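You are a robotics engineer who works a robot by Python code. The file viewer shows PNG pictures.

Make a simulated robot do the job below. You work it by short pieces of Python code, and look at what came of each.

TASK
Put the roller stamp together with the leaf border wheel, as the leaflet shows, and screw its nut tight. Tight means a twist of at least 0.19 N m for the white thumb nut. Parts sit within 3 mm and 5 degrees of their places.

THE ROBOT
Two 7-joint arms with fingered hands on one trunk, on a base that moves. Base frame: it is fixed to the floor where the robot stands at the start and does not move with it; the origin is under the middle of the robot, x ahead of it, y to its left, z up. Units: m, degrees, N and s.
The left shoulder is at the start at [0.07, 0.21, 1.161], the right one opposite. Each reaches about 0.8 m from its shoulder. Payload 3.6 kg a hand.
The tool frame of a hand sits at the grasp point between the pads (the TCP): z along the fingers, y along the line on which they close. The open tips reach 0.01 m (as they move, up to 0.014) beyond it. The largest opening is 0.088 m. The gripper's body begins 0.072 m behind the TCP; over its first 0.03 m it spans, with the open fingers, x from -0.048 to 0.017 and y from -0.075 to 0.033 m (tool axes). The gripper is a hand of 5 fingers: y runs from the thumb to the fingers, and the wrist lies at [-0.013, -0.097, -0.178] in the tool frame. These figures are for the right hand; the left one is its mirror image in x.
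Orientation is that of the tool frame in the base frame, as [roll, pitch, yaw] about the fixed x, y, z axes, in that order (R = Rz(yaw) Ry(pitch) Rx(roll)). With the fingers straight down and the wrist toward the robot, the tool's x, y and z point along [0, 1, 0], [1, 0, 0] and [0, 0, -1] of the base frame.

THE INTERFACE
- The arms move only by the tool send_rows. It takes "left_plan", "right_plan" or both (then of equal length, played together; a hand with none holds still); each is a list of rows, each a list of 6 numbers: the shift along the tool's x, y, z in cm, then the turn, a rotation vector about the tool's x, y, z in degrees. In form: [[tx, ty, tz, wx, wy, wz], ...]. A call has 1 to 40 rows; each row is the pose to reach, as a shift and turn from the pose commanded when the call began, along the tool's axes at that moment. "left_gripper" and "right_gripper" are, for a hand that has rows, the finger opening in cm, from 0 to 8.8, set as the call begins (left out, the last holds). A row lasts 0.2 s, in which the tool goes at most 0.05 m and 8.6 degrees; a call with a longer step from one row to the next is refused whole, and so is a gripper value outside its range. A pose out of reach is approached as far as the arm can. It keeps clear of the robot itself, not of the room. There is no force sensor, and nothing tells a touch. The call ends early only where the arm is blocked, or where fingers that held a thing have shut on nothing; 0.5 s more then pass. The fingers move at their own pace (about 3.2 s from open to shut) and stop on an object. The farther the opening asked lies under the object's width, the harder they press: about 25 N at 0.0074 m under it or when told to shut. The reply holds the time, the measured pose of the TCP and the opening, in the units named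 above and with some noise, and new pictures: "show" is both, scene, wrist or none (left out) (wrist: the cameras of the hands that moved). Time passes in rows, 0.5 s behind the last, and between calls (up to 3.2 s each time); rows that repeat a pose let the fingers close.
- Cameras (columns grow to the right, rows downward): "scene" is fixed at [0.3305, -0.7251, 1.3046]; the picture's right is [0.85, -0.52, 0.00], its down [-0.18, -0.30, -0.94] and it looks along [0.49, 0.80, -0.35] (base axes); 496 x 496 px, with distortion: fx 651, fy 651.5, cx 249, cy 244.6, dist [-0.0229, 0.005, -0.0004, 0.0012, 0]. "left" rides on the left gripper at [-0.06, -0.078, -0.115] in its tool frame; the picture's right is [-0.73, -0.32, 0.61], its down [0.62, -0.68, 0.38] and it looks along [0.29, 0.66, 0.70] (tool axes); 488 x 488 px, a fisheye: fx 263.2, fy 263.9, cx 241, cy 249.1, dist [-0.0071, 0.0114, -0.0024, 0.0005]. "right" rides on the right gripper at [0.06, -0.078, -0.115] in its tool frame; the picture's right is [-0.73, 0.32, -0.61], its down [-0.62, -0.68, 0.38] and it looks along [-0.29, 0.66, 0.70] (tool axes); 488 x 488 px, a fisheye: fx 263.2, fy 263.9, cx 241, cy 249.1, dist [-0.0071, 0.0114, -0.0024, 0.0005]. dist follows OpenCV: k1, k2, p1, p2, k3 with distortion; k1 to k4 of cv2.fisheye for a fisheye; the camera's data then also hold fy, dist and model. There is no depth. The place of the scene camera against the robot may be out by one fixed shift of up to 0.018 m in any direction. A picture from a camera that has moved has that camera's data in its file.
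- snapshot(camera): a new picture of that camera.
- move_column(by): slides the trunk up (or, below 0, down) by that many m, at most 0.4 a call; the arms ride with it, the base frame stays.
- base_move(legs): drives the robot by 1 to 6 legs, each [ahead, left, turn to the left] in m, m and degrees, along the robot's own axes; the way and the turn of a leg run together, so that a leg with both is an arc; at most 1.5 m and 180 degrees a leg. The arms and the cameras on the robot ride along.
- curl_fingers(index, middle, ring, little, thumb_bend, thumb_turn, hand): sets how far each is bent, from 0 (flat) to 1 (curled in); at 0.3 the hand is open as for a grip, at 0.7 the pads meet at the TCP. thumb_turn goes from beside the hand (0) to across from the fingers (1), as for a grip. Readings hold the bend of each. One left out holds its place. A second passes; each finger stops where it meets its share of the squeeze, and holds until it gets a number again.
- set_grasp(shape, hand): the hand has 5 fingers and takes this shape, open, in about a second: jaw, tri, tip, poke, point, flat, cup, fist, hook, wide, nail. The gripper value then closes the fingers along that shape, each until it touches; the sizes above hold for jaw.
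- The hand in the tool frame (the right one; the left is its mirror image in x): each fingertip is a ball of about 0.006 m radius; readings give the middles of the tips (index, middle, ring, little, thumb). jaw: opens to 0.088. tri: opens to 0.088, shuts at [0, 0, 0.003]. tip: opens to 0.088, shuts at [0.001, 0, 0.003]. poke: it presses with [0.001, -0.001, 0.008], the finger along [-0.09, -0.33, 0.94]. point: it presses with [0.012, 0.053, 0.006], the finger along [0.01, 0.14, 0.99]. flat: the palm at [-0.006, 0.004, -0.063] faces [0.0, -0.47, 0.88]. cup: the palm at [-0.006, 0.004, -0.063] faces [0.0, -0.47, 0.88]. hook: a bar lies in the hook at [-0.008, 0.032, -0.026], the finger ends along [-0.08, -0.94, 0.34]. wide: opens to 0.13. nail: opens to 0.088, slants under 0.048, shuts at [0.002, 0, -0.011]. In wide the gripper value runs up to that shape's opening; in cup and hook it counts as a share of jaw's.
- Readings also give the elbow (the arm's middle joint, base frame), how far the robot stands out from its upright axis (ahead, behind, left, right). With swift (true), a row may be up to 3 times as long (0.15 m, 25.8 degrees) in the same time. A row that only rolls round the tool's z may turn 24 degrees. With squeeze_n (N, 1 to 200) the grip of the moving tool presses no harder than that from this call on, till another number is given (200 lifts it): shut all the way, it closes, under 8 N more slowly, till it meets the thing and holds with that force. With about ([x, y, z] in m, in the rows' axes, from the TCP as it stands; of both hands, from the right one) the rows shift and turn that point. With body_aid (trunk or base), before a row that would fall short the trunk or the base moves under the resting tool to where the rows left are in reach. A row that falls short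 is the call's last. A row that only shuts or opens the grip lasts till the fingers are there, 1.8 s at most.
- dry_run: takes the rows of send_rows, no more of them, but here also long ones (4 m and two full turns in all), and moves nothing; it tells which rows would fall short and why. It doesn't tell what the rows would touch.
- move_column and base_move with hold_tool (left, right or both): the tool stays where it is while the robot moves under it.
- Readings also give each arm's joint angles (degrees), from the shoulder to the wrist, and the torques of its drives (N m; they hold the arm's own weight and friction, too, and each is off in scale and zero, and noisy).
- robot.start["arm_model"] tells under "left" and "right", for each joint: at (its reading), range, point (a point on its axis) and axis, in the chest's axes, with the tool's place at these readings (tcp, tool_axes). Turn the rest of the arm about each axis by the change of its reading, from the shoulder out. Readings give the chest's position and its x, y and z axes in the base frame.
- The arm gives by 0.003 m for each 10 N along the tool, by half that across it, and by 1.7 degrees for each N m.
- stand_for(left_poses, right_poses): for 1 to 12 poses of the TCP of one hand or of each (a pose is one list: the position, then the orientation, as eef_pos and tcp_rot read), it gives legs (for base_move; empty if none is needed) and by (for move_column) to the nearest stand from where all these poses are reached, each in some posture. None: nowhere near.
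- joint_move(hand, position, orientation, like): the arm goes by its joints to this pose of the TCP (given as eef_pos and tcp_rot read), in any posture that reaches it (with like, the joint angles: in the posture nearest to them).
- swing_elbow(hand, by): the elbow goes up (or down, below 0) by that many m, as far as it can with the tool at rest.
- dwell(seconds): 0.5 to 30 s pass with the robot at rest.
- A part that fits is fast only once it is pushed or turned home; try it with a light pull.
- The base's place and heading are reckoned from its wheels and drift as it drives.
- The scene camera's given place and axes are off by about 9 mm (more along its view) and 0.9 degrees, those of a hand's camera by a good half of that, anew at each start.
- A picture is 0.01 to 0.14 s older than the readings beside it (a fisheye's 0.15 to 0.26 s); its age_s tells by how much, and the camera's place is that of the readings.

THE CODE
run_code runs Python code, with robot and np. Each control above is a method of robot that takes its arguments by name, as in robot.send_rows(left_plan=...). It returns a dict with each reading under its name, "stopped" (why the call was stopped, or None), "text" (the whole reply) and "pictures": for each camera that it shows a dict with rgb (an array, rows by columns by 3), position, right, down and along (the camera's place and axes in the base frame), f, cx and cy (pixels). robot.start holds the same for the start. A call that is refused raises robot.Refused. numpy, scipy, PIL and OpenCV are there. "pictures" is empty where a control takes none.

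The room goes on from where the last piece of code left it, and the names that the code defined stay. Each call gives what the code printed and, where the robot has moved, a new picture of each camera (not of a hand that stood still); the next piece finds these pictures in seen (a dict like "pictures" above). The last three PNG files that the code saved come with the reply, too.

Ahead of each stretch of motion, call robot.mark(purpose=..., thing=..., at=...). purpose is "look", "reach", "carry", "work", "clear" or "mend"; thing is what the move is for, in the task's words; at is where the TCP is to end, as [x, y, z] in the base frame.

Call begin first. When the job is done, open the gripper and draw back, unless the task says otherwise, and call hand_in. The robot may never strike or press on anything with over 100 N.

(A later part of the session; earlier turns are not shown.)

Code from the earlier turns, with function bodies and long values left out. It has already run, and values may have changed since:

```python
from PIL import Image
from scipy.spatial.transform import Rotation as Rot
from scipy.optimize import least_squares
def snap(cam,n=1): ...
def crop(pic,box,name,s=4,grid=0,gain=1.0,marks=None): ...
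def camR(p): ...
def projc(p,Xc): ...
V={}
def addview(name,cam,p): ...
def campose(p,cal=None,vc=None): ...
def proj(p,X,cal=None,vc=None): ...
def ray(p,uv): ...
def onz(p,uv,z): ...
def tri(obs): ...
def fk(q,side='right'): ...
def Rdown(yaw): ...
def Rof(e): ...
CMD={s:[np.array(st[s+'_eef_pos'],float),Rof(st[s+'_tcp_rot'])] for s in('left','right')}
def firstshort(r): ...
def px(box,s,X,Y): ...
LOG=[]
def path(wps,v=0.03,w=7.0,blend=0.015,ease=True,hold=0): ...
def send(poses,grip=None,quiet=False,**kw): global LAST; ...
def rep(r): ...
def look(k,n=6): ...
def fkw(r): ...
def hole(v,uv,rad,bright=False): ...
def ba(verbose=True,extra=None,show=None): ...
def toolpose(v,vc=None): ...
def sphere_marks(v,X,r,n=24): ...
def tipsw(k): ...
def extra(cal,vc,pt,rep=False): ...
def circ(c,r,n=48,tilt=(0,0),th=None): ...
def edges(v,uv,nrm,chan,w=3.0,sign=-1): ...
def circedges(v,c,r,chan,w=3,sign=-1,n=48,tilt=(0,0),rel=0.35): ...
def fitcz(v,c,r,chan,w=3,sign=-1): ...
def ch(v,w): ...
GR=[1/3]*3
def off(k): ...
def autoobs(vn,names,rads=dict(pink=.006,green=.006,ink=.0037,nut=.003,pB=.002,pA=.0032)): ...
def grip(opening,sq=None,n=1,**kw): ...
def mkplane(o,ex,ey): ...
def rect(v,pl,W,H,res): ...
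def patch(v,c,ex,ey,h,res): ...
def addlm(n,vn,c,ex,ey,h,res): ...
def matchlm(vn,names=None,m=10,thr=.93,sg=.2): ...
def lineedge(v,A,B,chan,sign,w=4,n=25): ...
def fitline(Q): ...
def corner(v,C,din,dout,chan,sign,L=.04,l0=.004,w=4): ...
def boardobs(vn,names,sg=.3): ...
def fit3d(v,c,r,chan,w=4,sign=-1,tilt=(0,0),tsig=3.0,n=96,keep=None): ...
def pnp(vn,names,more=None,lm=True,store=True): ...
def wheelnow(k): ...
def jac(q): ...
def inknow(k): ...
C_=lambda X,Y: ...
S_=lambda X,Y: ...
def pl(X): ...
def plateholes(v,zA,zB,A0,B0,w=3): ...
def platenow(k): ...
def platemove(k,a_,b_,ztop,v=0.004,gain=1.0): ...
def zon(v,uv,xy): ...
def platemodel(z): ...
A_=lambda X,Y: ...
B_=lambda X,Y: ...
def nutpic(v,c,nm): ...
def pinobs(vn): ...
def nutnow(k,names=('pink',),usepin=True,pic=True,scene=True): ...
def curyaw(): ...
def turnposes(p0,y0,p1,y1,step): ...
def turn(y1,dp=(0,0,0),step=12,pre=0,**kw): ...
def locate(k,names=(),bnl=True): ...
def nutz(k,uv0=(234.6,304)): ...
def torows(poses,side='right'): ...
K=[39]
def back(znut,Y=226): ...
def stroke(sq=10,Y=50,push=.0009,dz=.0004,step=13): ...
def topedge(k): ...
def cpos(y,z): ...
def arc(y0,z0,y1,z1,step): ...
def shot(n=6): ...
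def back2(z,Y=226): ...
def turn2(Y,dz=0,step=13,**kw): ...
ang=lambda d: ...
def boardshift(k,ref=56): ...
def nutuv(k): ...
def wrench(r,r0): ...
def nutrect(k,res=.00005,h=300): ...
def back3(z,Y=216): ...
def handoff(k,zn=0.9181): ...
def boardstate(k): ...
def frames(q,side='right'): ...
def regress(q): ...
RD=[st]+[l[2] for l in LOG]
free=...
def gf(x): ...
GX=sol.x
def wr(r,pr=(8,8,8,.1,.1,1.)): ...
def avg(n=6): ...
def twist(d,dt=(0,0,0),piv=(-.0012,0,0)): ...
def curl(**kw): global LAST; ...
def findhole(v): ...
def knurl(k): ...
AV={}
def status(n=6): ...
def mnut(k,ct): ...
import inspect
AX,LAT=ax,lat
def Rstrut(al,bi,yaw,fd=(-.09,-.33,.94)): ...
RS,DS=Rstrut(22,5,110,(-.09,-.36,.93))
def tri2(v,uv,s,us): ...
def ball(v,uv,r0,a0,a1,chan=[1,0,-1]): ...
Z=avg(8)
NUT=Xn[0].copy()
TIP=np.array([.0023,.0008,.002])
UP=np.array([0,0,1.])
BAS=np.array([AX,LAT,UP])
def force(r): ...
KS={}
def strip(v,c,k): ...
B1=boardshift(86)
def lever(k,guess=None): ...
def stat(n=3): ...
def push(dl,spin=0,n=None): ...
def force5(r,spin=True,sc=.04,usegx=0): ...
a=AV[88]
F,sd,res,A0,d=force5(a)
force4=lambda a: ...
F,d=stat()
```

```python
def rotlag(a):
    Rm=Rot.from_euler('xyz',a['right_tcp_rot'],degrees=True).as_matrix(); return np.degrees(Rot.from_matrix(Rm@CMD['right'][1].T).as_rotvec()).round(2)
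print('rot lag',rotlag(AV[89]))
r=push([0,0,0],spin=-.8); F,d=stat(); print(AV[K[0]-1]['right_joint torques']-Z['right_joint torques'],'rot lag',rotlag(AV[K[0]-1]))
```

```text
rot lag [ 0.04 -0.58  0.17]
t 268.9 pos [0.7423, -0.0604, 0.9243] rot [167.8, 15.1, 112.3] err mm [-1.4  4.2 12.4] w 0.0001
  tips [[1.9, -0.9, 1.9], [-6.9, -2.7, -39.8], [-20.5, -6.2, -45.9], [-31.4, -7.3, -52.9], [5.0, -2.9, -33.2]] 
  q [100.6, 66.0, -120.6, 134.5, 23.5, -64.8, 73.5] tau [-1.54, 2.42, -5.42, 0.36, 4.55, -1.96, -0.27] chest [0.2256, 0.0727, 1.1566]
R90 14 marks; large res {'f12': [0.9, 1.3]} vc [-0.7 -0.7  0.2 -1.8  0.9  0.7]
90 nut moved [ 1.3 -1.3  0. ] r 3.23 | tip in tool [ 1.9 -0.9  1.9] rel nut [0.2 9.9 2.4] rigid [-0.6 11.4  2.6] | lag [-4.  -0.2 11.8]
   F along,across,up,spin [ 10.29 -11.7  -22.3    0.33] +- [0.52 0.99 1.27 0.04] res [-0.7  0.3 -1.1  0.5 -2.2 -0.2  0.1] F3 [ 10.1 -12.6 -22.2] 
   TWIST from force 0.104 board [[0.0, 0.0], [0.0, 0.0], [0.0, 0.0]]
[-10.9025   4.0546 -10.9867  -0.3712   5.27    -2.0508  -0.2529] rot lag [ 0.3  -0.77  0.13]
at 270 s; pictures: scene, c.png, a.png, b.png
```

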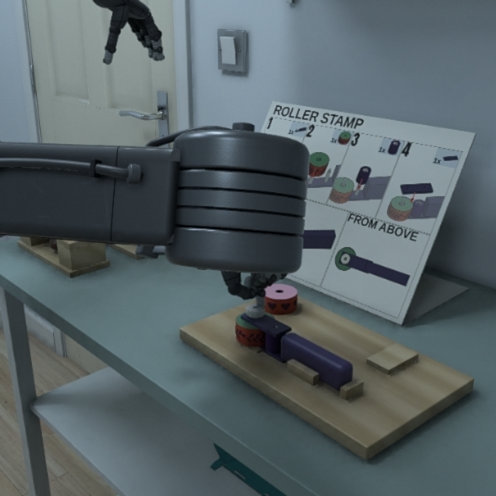

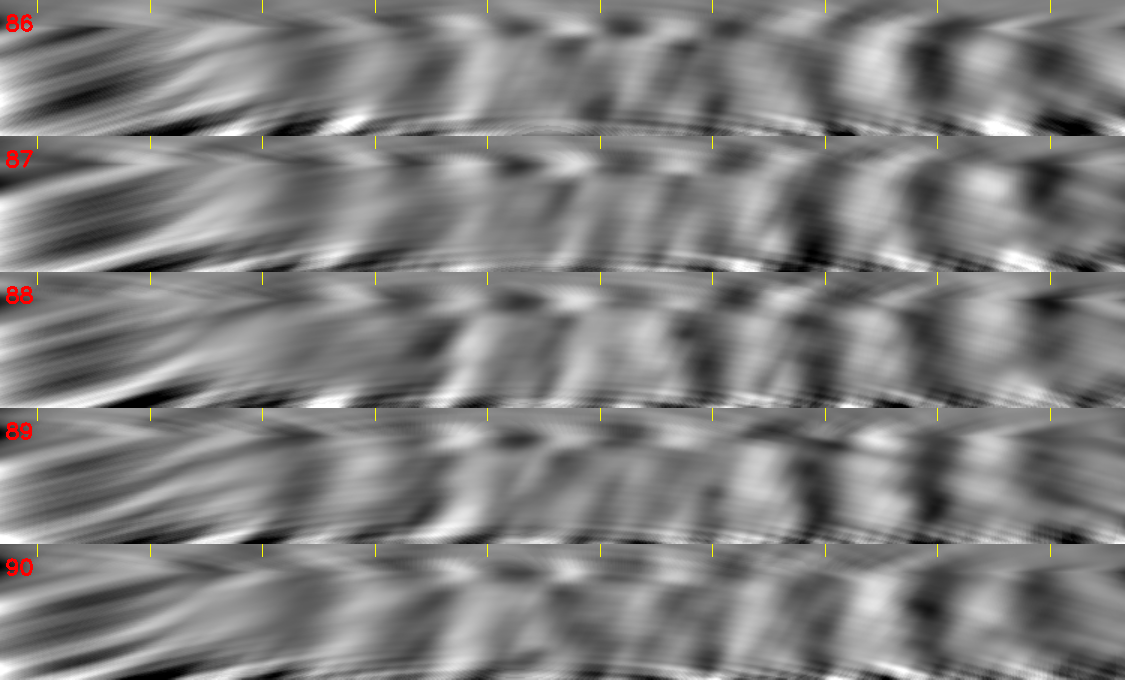

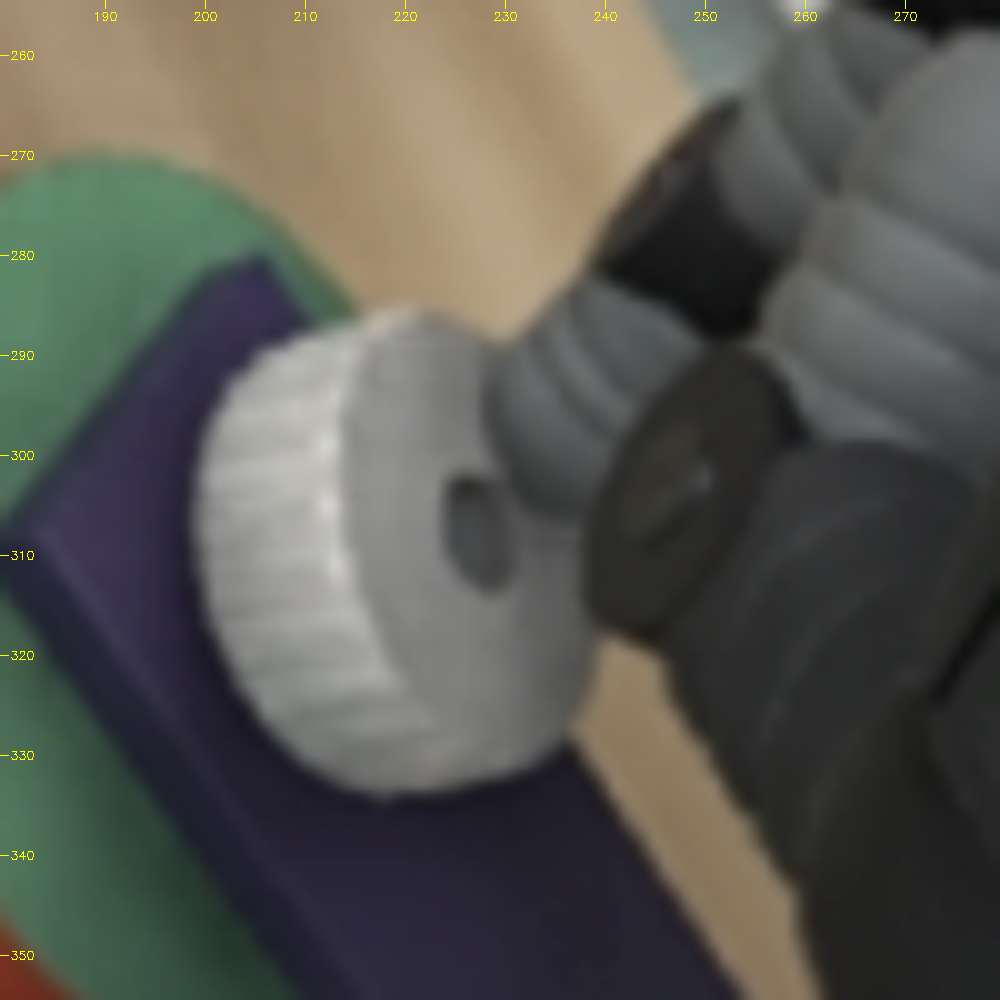

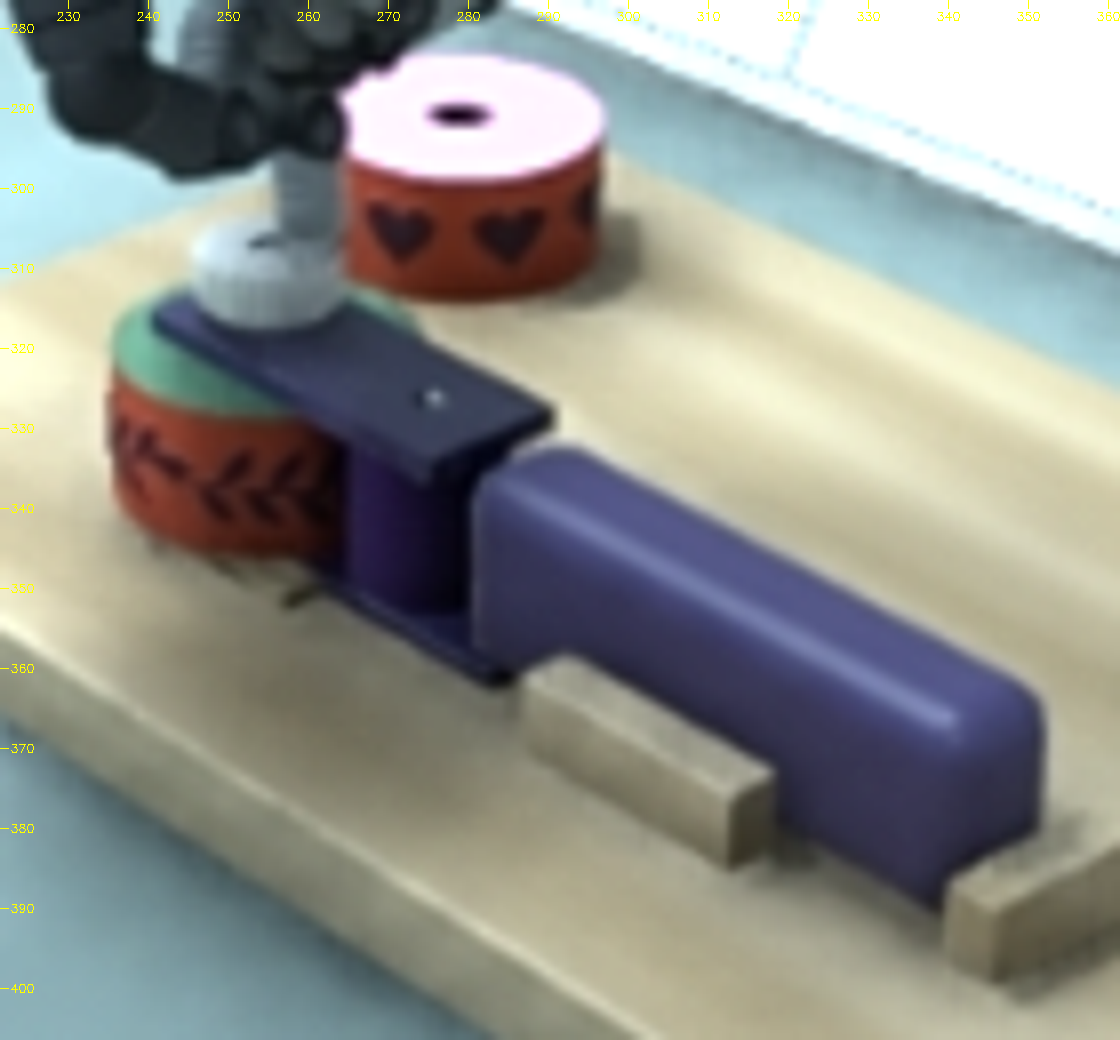

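```python
def six(r):
    q=r['right_joint angles']; d=(np.array(r['right_joint torques'])-Z['right_joint torques'])/(1+GX[28:35])
    J=jac(q); Rc=np.array(r['chest axes']).T; A0=np.c_[(BAS@Rc@J[:3]).T,(BAS@Rc@J[3:]).T]
    sg=np.hypot(np.array([.45,.45,.2,.25,.09,.09,.02]),.04*d); A=A0/sg[:,None]; x=np.linalg.lstsq(A,d/sg,rcond=None)[0]
    return x.round(2),np.sqrt(np.diag(np.linalg.inv(A.T@A))).round(2),(A@x-d/sg).round(1)
for nm,a in(('Z',Z),(87,LOG[-4][2]),(88,AV[88]),(89,AV[89]),(90,AV[90])):
    Rc=np.array(a['chest axes']).T; p,Rt,_=fk(a['right_joint angles']); pw=np.array(a['chest position'])+Rc@p
    Rm=Rot.from_euler('xyz',a['right_tcp_rot'],degrees=True).as_matrix()
    Rc0=np.array(Z['chest axes']).T
    print(nm,'eef-fk',(BAS@(np.array(a['right_eef_pos'])-pw)*1e3).round(1),'rot',np.degrees(BAS@Rot.from_matrix(Rm@(Rc@Rt).T).as_rotvec()).round(2),'chest rot',np.degrees(BAS@Rot.from_matrix(Rc@Rc0.T).as_rotvec()).round(2),'tool shift by chest',(BAS@(pw-np.array(Z['chest position'])-Rc0@p)*1e3).round(1))
    print('    ',six(a))
print([ (r['time'],r['left_eef_pos']) for p,R,r in LOG[-6:]])
```

```text
Z eef-fk [ 1.4  2.  -2.6] rot [-0.13  0.13  0.07] chest rot [ 0.  0. -0.] tool shift by chest [-0. -0.  0.]
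     (array([0., 0., 0., 0., 0., 0.]), array([1.73, 1.22, 0.98, 0.23, 0.28, 0.24]), array([0., 0., 0., 0., 0., 0., 0.]))
87 eef-fk [ 1.3  2.8 -1.9] rot [-0.05  0.09  0.06] chest rot [ 0.04 -0.02 -0.01] tool shift by chest [ 0.7 -1.9  0.9]
     (array([ 1.96, -1.24, -4.77, -0.2 ,  0.23,  0.19]), array([1.74, 1.22, 1.05, 0.25, 0.28, 0.24]), array([ 0., -0., -0.,  0., -0.,  0.,  0.]))
88 eef-fk [ 1.1  2.  -1.9] rot [-0.17 -0.02 -0.14] chest rot [ 0.05 -0.09  0.  ] tool shift by chest [-0.3 -1.1  1.1]
     (array([  3.32,  -6.39, -16.76,  -1.6 ,  -0.22,  -0.29]), array([1.77, 1.26, 1.6 , 0.43, 0.28, 0.26]), array([ 0.3, -0.1, -0.2,  0. , -0. ,  0. ,  0. ]))
89 eef-fk [ 1.6  1.9 -1. ] rot [-0.25 -0.08 -0.01] chest rot [ 0.05 -0.15  0.  ] tool shift by chest [-2.6 -1.1  0.7]
     (array([  9.76,  -9.77, -18.63,  -1.56,  -0.21,  -0.41]), array([1.89, 1.31, 1.81, 0.49, 0.31, 0.29]), array([ 0.3, -0.1, -0.3,  0. , -0. ,  0. ,  0. ]))
90 eef-fk [ 1.6  1.9 -0.7] rot [-0.24  0.15 -0.  ] chest rot [ 0.05 -0.15  0.  ] tool shift by chest [-2.6 -1.1  0.7]
     (array([  9.75,  -9.73, -18.23,  -1.55,  -0.22,  -0.38]), array([1.88, 1.32, 1.8 , 0.48, 0.3 , 0.28]), array([ 0.2, -0. , -0.1,  0. , -0. ,  0. ,  0. ]))
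[(251.4, [0.7336, 0.3247, 1.2084]), (256.2, [0.7335, 0.3247, 1.2084]), (261.9, [0.7322, 0.3233, 1.2087]), (264.9, [0.7324, 0.3232, 1.2092]), (267.2, [0.7323, 0.3252, 1.2091]), (268.9, [0.7324, 0.3249, 1.2093])]
at 270 s; pictures: none, as the robot has not moved
```

```python
def push(dl,spin=0,n=None,dry=False):
    tp=np.array([.0019,-.001,.002])
    p0,R0_=CMD['right']; dw=BAS.T@np.array(dl)*1e-3; n=n or max(2,int(np.ceil(np.linalg.norm(dl)/1.5))); ps=[]
    for i in range(1,n+1):
        u=i/n; u=.4*u+.6*(3*u*u-2*u**3)
        Rn=Rot.from_rotvec(UP*np.radians(spin)*u).as_matrix()@R0_; ps.append((p0+R0_@tp-Rn@tp+dw*u,Rn))
    if dry: return robot.dry_run(right_plan=torows(ps))['text']
    return send(ps)
tx=push([2.6,2.2,-2.2],spin=24,n=12,dry=True); print(tx[:200])
if 'every row is in reach' in tx:
    r=push([2.6,2.2,-2.2],spin=24,n=12); F,d=stat(); a=AV[K[0]-1]; print(a['right_joint torques']-Z['right_joint torques'],six(a))
```

```text
every row is in reach
right fingertips at the last pose, as now bent (base frame): [[0.743, -0.067, 0.908], [0.734, -0.073, 0.95], [0.74, -0.084, 0.959], [0.745, -0.093, 0.967], [0.728, -0.065, 0.941]
t 272.7 pos [0.7415, -0.0611, 0.9234] rot [168.1, 15.3, 136.5] err mm [-5.1  5.2 13.7] w 0.0001
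  tips [[1.3, -0.1, 2.1], [-6.9, -2.7, -39.8], [-20.5, -6.2, -45.9], [-31.4, -7.3, -52.9], [5.0, -2.9, -33.2]] 
  q [105.5, 74.8, -124.9, 129.7, 33.4, -36.1, 43.7] tau [-4.52, 2.12, -7.85, -3.41, 2.49, -4.64, -0.26] chest [0.2232, 0.0732, 1.1578]
R91 9 marks; large res {} vc [ 0.3 -0.2  1.3 -0.9  0.5  0.2]
91 nut moved [ 1.6 -0.6  0. ] r 3.15 | tip in tool [ 1.3 -0.1  2.1] rel nut [ 1.5 10.8  2.4] rigid [ 0.2 10.8  2.4] | lag [-4.9 -1.8 13.9]
   F along,across,up,spin [ 11.43  -4.7  -34.08   0.18] +- [1.1  1.55 1.78 0.05] res [-0.4  1.5 -2.3  0.7 -2.7  1.1  0.3] F3 [ 18.2 -10.5 -28. ] 
   TWIST from force 0.13 board [[0.0, 0.0], [0.0, 0.0], [-0.2, 0.2]]
[-14.1258   3.5812 -13.38    -3.9912   3.11    -4.7442  -0.2829] (array([ 10.35,  -1.23, -27.99,  -2.07,  -0.92,  -0.01]), array([1.74, 1.7 , 2.03, 0.47, 0.32, 0.31]), array([ 1.1, -0.1, -1. ,  0. , -0.1,  0.1,  0. ]))
at 274 s; pictures: scene, right, c.png, a.png, b.png
```

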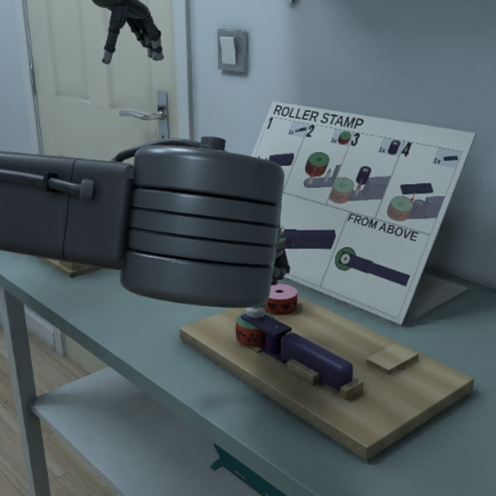

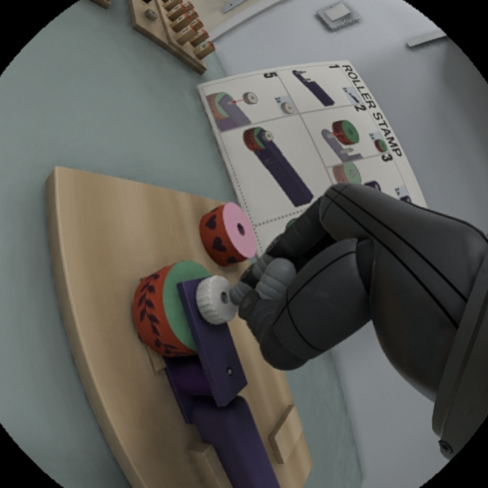

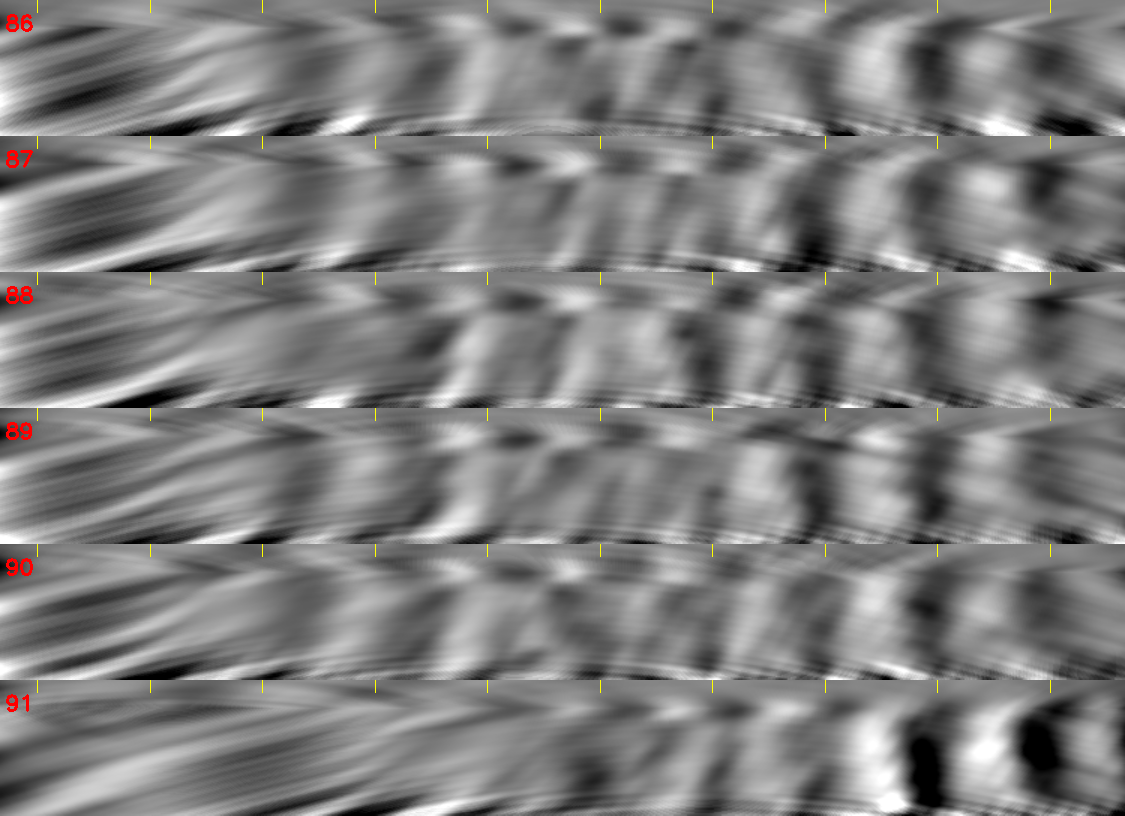

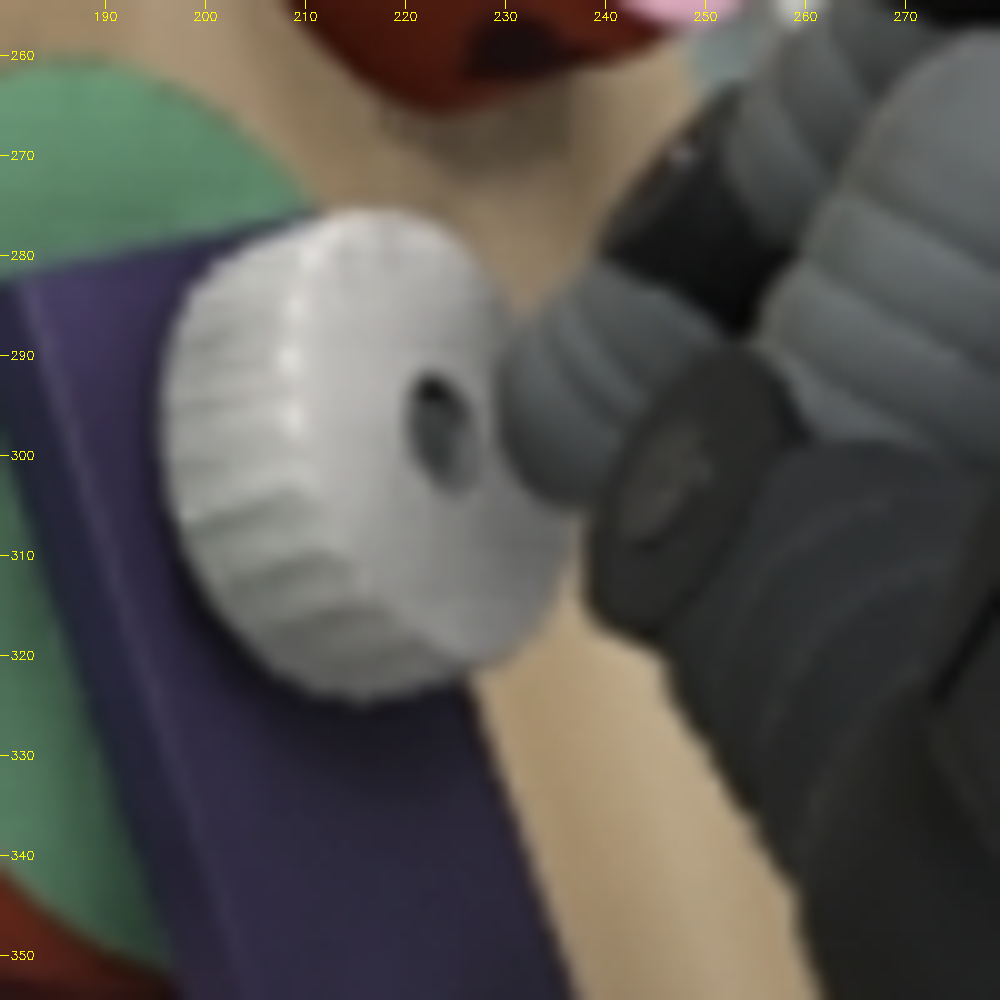

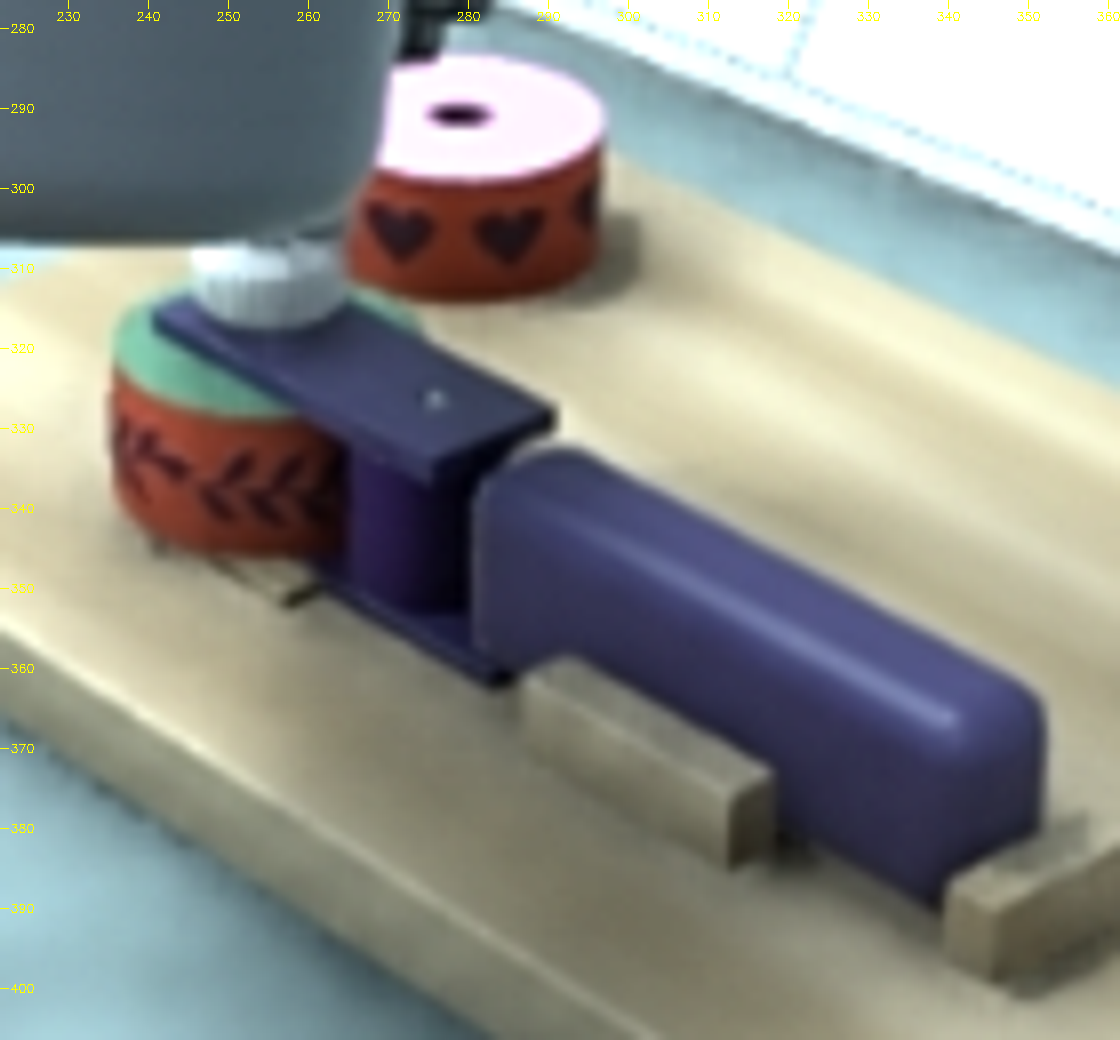

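```python
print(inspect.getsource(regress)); print(GX[:28].reshape(7,4).round(3),GX[35:42].round(2))
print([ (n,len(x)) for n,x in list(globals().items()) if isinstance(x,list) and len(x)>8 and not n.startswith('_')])
for k in(88,89,90,91):
    a=AV[k]; F,sd,res,A0,d=force5(a,False)
    print(k,'d',d.round(2),'grav change',((regress(a['right_joint angles'])-regress(Z['right_joint angles']))@GX[:28]).round(2))
print(A0.round(3))
print('Z resid',(Z['right_joint torques']-GX[35:42])/(1+GX[28:35])-regress(Z['right_joint angles'])@GX[:28])
```

```text
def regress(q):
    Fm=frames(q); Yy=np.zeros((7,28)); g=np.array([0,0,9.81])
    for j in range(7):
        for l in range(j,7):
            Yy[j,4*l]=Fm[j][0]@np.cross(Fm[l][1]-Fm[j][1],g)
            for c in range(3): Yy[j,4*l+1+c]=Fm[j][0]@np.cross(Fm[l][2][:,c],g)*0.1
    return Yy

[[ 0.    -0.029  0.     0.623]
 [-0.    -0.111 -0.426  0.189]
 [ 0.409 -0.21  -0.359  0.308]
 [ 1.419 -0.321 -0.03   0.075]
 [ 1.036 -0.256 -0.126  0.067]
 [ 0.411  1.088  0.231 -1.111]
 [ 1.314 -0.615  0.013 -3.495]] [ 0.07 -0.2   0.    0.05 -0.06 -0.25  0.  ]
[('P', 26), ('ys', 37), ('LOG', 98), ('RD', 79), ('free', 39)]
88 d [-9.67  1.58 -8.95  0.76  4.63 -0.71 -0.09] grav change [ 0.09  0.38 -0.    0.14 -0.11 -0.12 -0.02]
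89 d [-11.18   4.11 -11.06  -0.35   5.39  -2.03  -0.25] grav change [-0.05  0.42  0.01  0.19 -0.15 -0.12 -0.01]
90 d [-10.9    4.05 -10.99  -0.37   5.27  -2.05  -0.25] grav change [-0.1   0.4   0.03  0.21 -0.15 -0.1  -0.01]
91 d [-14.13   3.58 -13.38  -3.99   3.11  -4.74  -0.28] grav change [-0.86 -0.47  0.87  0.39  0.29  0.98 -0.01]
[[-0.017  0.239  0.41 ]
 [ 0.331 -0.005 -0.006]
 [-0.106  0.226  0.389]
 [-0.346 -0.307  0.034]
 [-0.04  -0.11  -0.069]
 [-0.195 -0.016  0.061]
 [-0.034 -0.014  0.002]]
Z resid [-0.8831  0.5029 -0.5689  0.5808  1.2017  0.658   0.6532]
at 274 s; pictures: none, as the robot has not moved
```

```python
print(type(free[0]))
FR=[RD[i] if isinstance(i,(int,np.integer)) else i for i in free]
data=[(r['right_joint angles'],np.array(r['right_joint torques']),1.) for r in FR]+[(Z['right_joint angles'],Z['right_joint torques'],2.5),(AV[79]['right_joint angles'],AV[79]['right_joint torques'],1.5)]
Ys=[regress(q) for q,_,_ in data]; sg0=np.array([.45,.45,.2,.25,.09,.09,.022])
def fg(x):
    return np.r_[np.concatenate([((Y@x[:28])*(1+x[28:35])+x[35:42]-t_)/sg0*w for Y,(q,t_,w) in zip(Ys,data)]),x[:28]/3,x[28:35]/.2,x[35:42]/(sg0*3)]
s_=least_squares(fg,GX*.5); G2=s_.x; C=np.linalg.inv(s_.jac.T@s_.jac)
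print('scales',G2[28:35].round(2),np.sqrt(np.diag(C))[28:35].round(2),'off',G2[35:42].round(2)); print(G2[:28].reshape(7,4).round(2))
E=s_.fun[:7*len(data)].reshape(-1,7)*sg0; print('rms',E[:-2].std(0).round(3),'Z',(E[-2]/2.5).round(2))
def load(a):
    return (np.array(a['right_joint torques'])-Z['right_joint torques'])-((regress(a['right_joint angles'])-regress(Z['right_joint angles']))@G2[:28])*(1+G2[28:35])
for k in(88,89,90,91):
    a=AV[k]; A0=force5(a,False)[3]; d=load(a); sg=np.hypot(sg0,.1*d); A=A0/sg[:,None]; F=np.linalg.lstsq(A,d/sg,rcond=None)[0]
    print(k,d.round(2),'F',F.round(1),np.sqrt(np.diag(np.linalg.inv(A.T@A))).round(1),'pred',(A0@F).round(2))
```

```text
<class 'dict'>
scales [-0.15 -0.03 -0.14 -0.08  0.24  0.07 -0.  ] [0.1  0.11 0.1  0.11 0.17 0.14 0.2 ] off [ 0.21 -0.04  0.07  0.1   0.06 -0.07 -0.02]
[[ 0.   -0.2   0.    0.16]
 [-0.   -0.15 -0.29  0.4 ]
 [ 0.41  0.29 -0.34  0.24]
 [ 1.42 -0.29  0.06 -0.14]
 [ 1.17 -0.14 -0.08  0.15]
 [ 0.81  0.26  0.05 -0.16]
 [ 0.97  0.16  0.04 -0.24]]
rms [0.396 0.424 0.169 0.208 0.081 0.082 0.022] Z [-0.03 -0.09 -0.01 -0.05  0.   -0.02  0.  ]
88 [-9.64  1.24 -8.89  0.55  4.67 -0.65 -0.09] F [  2.7  -5.6 -21.2] [0.4 0.9 1.7] pred [-9.98  1.04 -9.16  0.58  3.26 -0.34 -0.17]
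89 [-11.     3.73 -10.96  -0.62   5.44  -1.96  -0.25] F [  7.9  -7.3 -24.1] [0.6 1.  2. ] pred [-11.69   2.94 -11.36  -0.58   3.96  -1.32  -0.36]
90 [-10.68   3.69 -10.89  -0.65   5.31  -1.99  -0.25] F [  8.   -7.3 -23.5] [0.7 1.  2. ] pred [-11.47   2.94 -11.19  -0.6    3.86  -1.37  -0.36]
91 [-13.1    4.18 -13.59  -4.24   2.73  -5.13  -0.28] F [ 10.5  -4.2 -32.9] [1.4 2.2 2.7] pred [-14.68   3.71 -14.85  -3.46   2.33  -4.    -0.36]
at 274 s; pictures: none, as the robot has not moved
```

```python
CM={88:LOG[-4][:2],89:LOG[-3][:2],90:LOG[-2][:2],91:LOG[-1][:2]}; CM0=LOG[-6][:2]
def lagforce(k):
    a=AV[k]; Rc=np.array(a['chest axes']).T; p=fk(a['right_joint angles'])[0]; Rc0=np.array(Z['chest axes']).T
    body=np.array(a['chest position'])+Rc@p-np.array(Z['chest position'])-Rc0@p
    lag=(np.array(a['right_eef_pos'])-CM[k][0])-(np.array(Z['right_eef_pos'])-CM0[0]); z=CM[k][1][:,2]; l=lag-body
    return (BAS@lag*1e3).round(1),(BAS@body*1e3).round(1),BAS@(-(l-.5*z*(z@l))/.15e-3)
def jointfit(ks,ps=.15,show=True):
    As={k:force5(AV[k],False)[3] for k in ks}; Yk={k:regress(AV[k]['right_joint angles']) for k in ks}
    def f(x):
        o=[fg(x[:42]),x[28:35]/ps]
        for i,k in enumerate(ks):
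            t_=(Yk[k]@x[:28]+As[k]@x[42+3*i:45+3*i])*(1+x[28:35])+x[35:42]; o.append((t_-AV[k]['right_joint torques'])/(sg0*1.3+[0,0,0,0,0,0,.02]))
        return np.concatenate(o)
    s_=least_squares(f,np.r_[G2,np.tile([10,-5,-25],len(ks))]); x=s_.x; sd=np.sqrt(np.diag(np.linalg.inv(s_.jac.T@s_.jac)))
    print('scales',x[28:35].round(2),sd[28:35].round(2))
    for i,k in enumerate(ks):
        lg,bd,Fl=lagforce(k); print(k,'F',x[42+3*i:45+3*i].round(1),'+-',sd[42+3*i:45+3*i].round(1),'res',s_.fun[len(s_.fun)-7*(len(ks)-i):][:7].round(1),'| lag',lg,'body',bd,'F by give',Fl.round(1))
    return x
x_=jointfit([88,89,90,91])
```

```text
scales [-0.12  0.01 -0.11 -0.06  0.25  0.15 -0.32] [0.05 0.07 0.05 0.07 0.07 0.07 0.06]
88 F [  3.8  -7.4 -22.4] +- [0.5 1.1 1.7] res [ 0.   0.2 -0.5  0.4 -0.5  0.3 -1.1] | lag [-1.9  1.   8.5] body [-0.3 -1.1  1.1] F by give [  5.6 -19.5 -28.1]
89 F [  9.9  -9.2 -24.9] +- [0.7 1.2 1.8] res [ 0.  -0.3 -0.   0.  -0.   0.2 -0.9] | lag [-4.8  1.8 12. ] body [-2.6 -1.1  0.7] F by give [  7.6 -28.3 -42.7]
90 F [  9.8  -9.1 -24.5] +- [0.7 1.2 1.8] res [-0.3 -0.2  0.2 -0.   0.   0.1 -0.8] | lag [-4.8  1.4 12. ] body [-2.6 -1.1  0.7] F by give [  7.3 -26.  -42.4]
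91 F [ 12.2  -2.9 -34.2] +- [1.6 1.9 2.7] res [-0.   0.1  0.1 -0.2  0.2  0.1 -0.3] | lag [-6.4 -1.8 13.2] body [-3.3 -2.9  3. ] F by give [ 18.2 -17.2 -37.9]
at 274 s; pictures: none, as the robot has not moved
```

```python
def step(dl,spin=0,n=None):
    r=push(dl,spin,n); F,d=stat(); k=K[0]-1; CM[k]=LOG[-1][:2]; x=jointfit(sorted(CM)); F=x[-3:]
    print('>>> twist',round((F[0]*d[1]-F[1]*d[0])*1e-3,3),'ratio',round(np.hypot(*F[:2])/-F[2],2)); return F,d
F,d=step([3.6,-1.6,-2.6])
```

```text
t 275.0 pos [0.7403, -0.0638, 0.9227] rot [167.9, 15.4, 136.6] err mm [-5.2  6.3 15.6] w 0.0001
  tips [[2.0, 1.7, 2.8], [-6.9, -2.7, -39.8], [-20.5, -6.2, -45.9], [-31.4, -7.3, -52.9], [5.0, -2.9, -33.2]] 
  q [101.5, 76.4, -120.6, 129.9, 34.4, -36.2, 41.1] tau [-7.09, 3.97, -9.06, -4.44, 2.4, -5.81, -0.32] chest [0.2235, 0.0728, 1.1552]
R92 9 marks; large res {} vc [-0.1 -0.8  0.8 -0.1 -0.5 -0.3]
92 nut moved [ 1.5 -1.2  0. ] r 3.13 | tip in tool [2.  1.7 2.8] rel nut [ 2.3 10.1  1.6] rigid [2.6 9.  2. ] | lag [-6.2 -2.5 16.1]
   F along,across,up,spin [ 14.32  -6.73 -36.69   0.29] +- [1.16 1.66 1.87 0.05] res [ 0.   1.  -2.4  0.6 -2.2  1.   0.2] F3 [ 21.1 -11.9 -31.1] 
   TWIST from force 0.161 board [[0.0, 0.2], [0.2, 0.0], [-0.2, 0.8]]
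scales [-0.12  0.01 -0.11 -0.07  0.25  0.16 -0.34] [0.05 0.07 0.05 0.07 0.07 0.06 0.06]
88 F [  3.8  -7.4 -22.5] +- [0.5 1.1 1.7] res [-0.   0.2 -0.5  0.4 -0.5  0.3 -1. ] | lag [-1.9  1.   8.5] body [-0.3 -1.1  1.1] F by give [  5.6 -19.5 -28.1]
89 F [  9.8  -9.1 -25. ] +- [0.7 1.2 1.8] res [-0.1 -0.3  0.   0.  -0.   0.1 -0.7] | lag [-4.8  1.8 12. ] body [-2.6 -1.1  0.7] F by give [  7.6 -28.3 -42.7]
90 F [  9.8  -9.1 -24.7] +- [0.7 1.2 1.8] res [-0.4 -0.3  0.2 -0.   0.   0.  -0.6] | lag [-4.8  1.4 12. ] body [-2.6 -1.1  0.7] F by give [  7.3 -26.  -42.4]
91 F [ 11.9  -2.6 -34.5] +- [1.4 1.8 2.6] res [-0.1 -0.1  0.2 -0.1  0.2 -0.  -0. ] | lag [-6.4 -1.8 13.2] body [-3.3 -2.9  3. ] F by give [ 18.2 -17.2 -37.9]
92 F [ 14.3  -3.2 -38.1] +- [1.5 1.9 2.8] res [ 0.3  0.  -0.1 -0.1  0.2  0.2 -0.7] | lag [-6.9 -1.9 15.1] body [-2.4 -2.7  0.6] F by give [ 26.1 -19.8 -53. ]
>>> twist 0.152 ratio 0.38
at 276 s; pictures: scene, right, c.png, a.png, b.png
```

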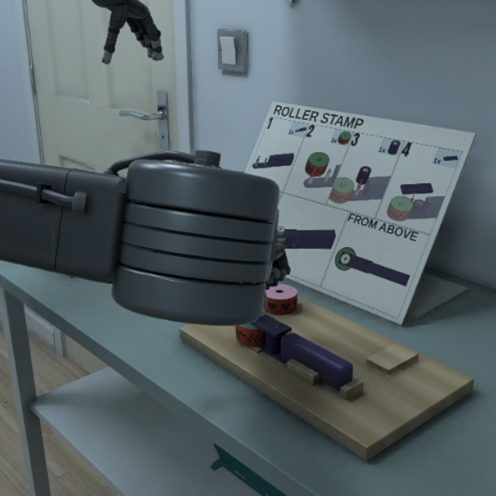

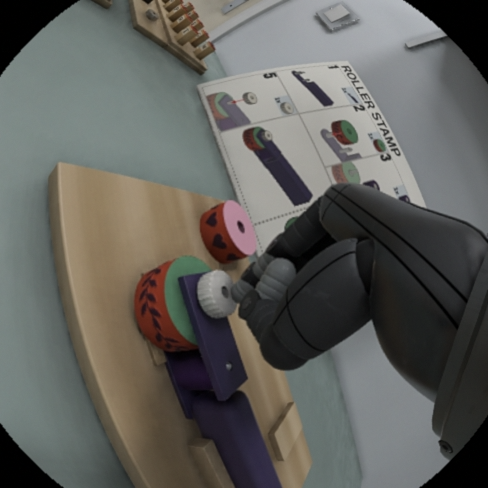

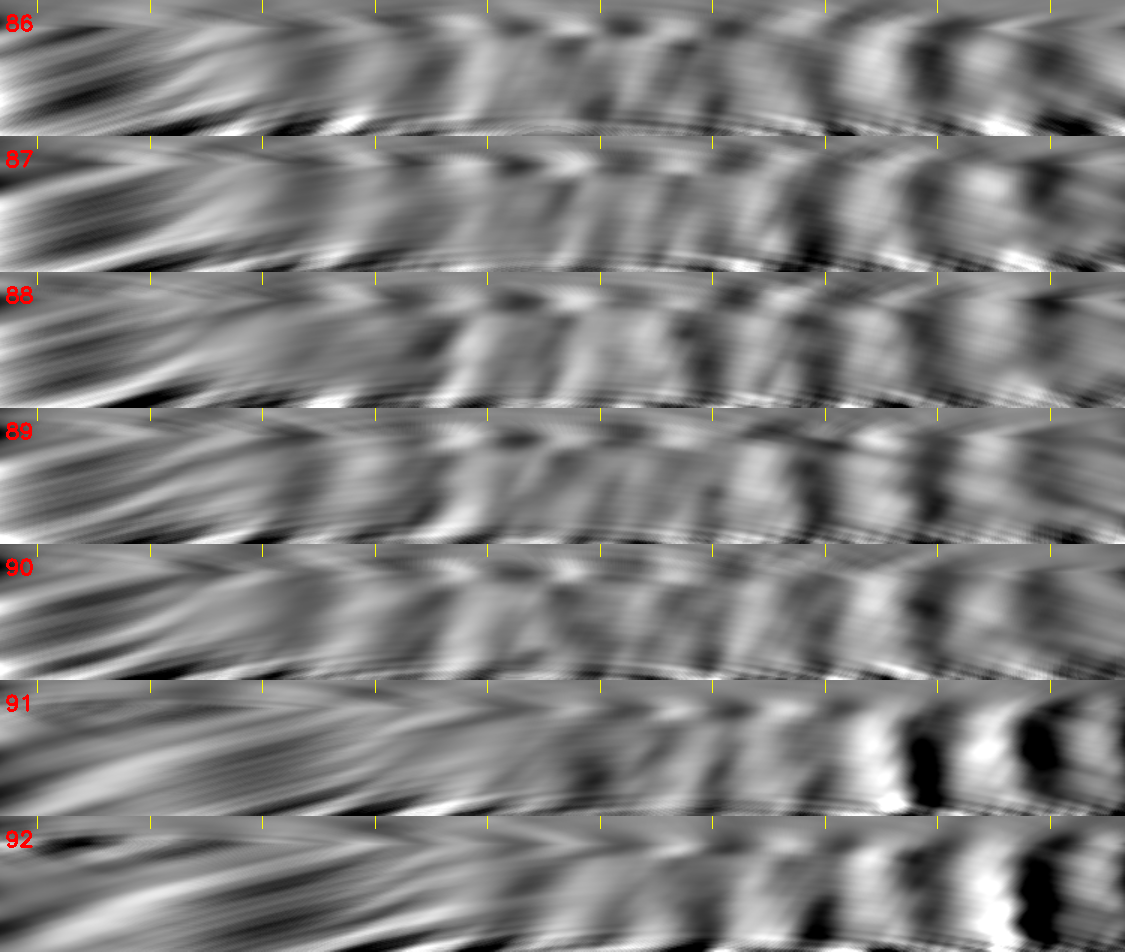

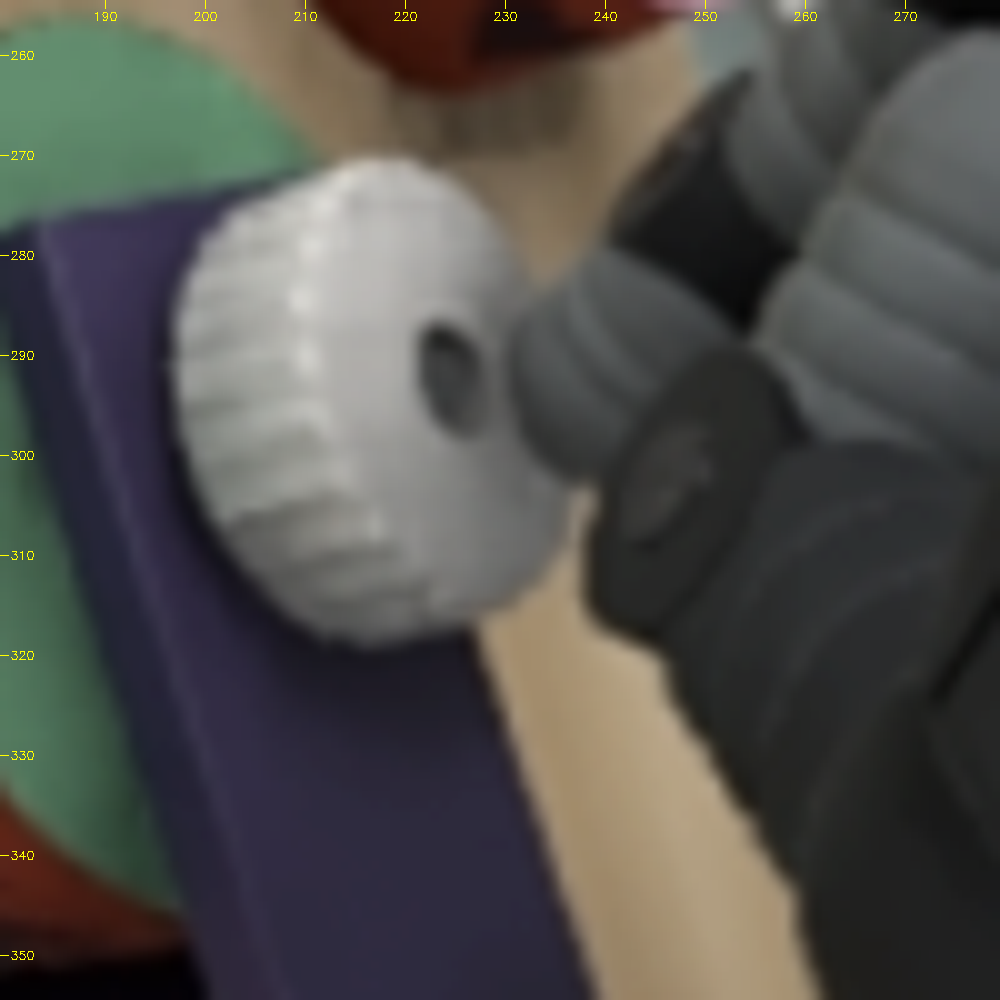

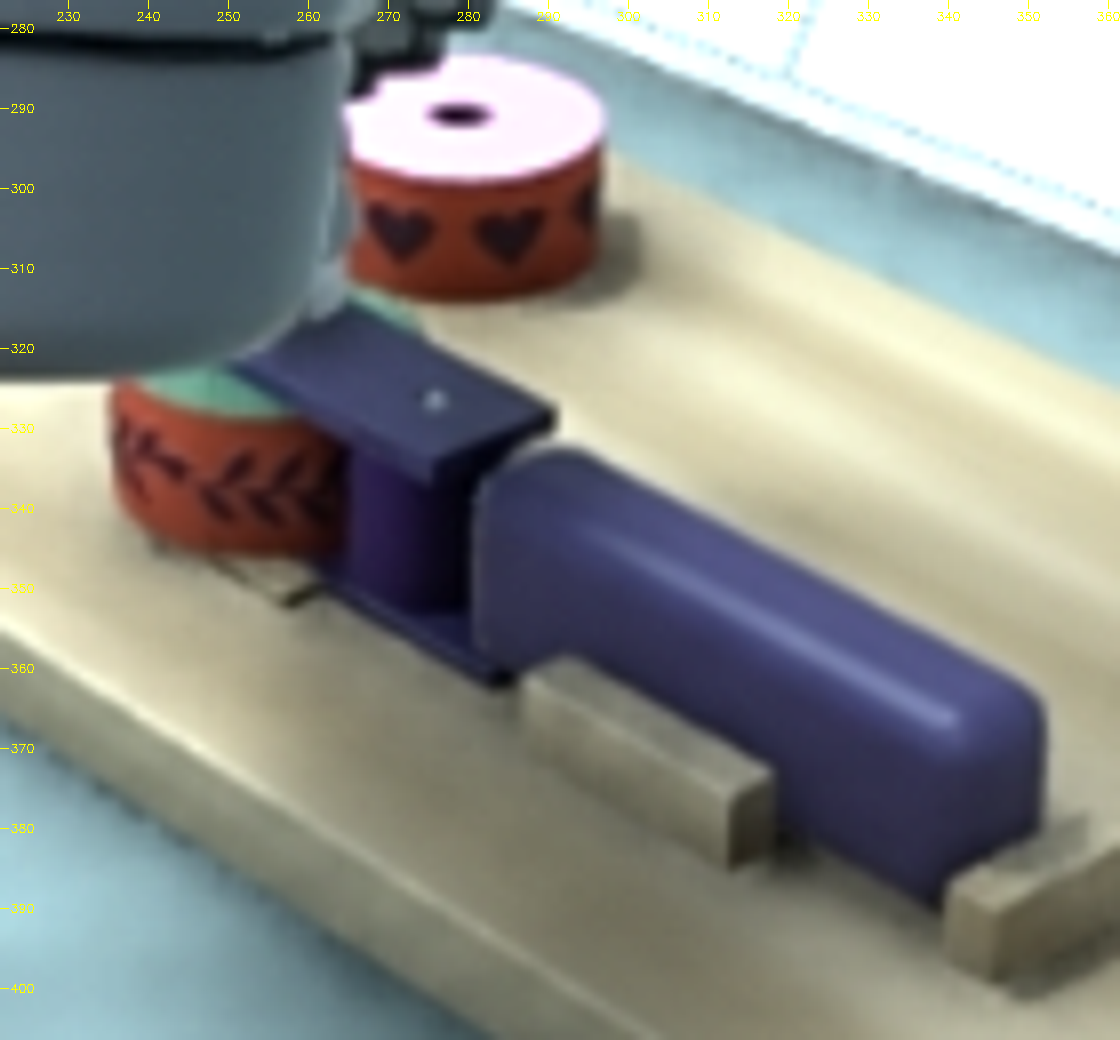

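```python
def push(dl,lean=0,n=None):
    tp=np.array([.0019,.001,.0022])
    p0,R0_=CMD['right']; dw=BAS.T@np.array(dl)*1e-3; n=n or max(2,int(np.ceil(np.linalg.norm(dl)/1.5))); ps=[]
    for i in range(1,n+1):
        u=i/n; Rn=Rot.from_rotvec(-LAT*np.radians(lean)*u).as_matrix()@R0_; ps.append((p0+R0_@tp-Rn@tp+dw*u,Rn))
    return send(ps)
F,d=step([4.2,0,-1.6],4)
```

```text
t 277.3 pos [0.7455, -0.0734, 0.9146] rot [171.3, 18.6, 137.2] err mm [-0.6  0.7  8.9] w 0.0001
  tips [[3.5, -10.4, -1.8], [-6.9, -2.7, -39.8], [-20.5, -6.2, -45.9], [-31.4, -7.3, -52.9], [5.0, -2.9, -33.2]] 
  q [101.6, 75.0, -121.0, 129.7, 34.3, -40.2, 39.3] tau [2.83, -1.2, -0.09, 0.35, 2.19, -2.03, -0.2] chest [0.2265, 0.0698, 1.1556]
Traceback (most recent call last):
  File "code100", line 11, in stat
    pnp('R%d'%k,[],store=False); t,R=toolpose(v)
    ~~~^^^^^^^^^^^^^^^^^^^^^^^^
  File "code22", line 14, in pnp
    s=least_squares(f,np.zeros(6),x_scale=1e-3,loss='soft_l1'); VC[vn]=s.x
  File "code22", line 13, in f
    def f(x): return np.r_[((proj(v,[PT[n] for n in o],None,x)-np.array([o[n][:2] for n in o]))/sg[:,None]).ravel(),x/np.r_[[VP[0]]*3,[np.radians(VP[1])]*3]]
                             ~~~~^^^^^^^^^^^^^^^^^^^^^^^^^^^^^
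  File "code4", line 24, in proj
    t,R=campose(p,cal,vc); return projc(p,(np.atleast_2d(X)-t)@R)
                                           ~~~~~~~~~~~~~~~~^~
ValueError: operands could not be broadcast together with shapes (1,0) (3,)
at 277 s; pictures: scene, right, left
```

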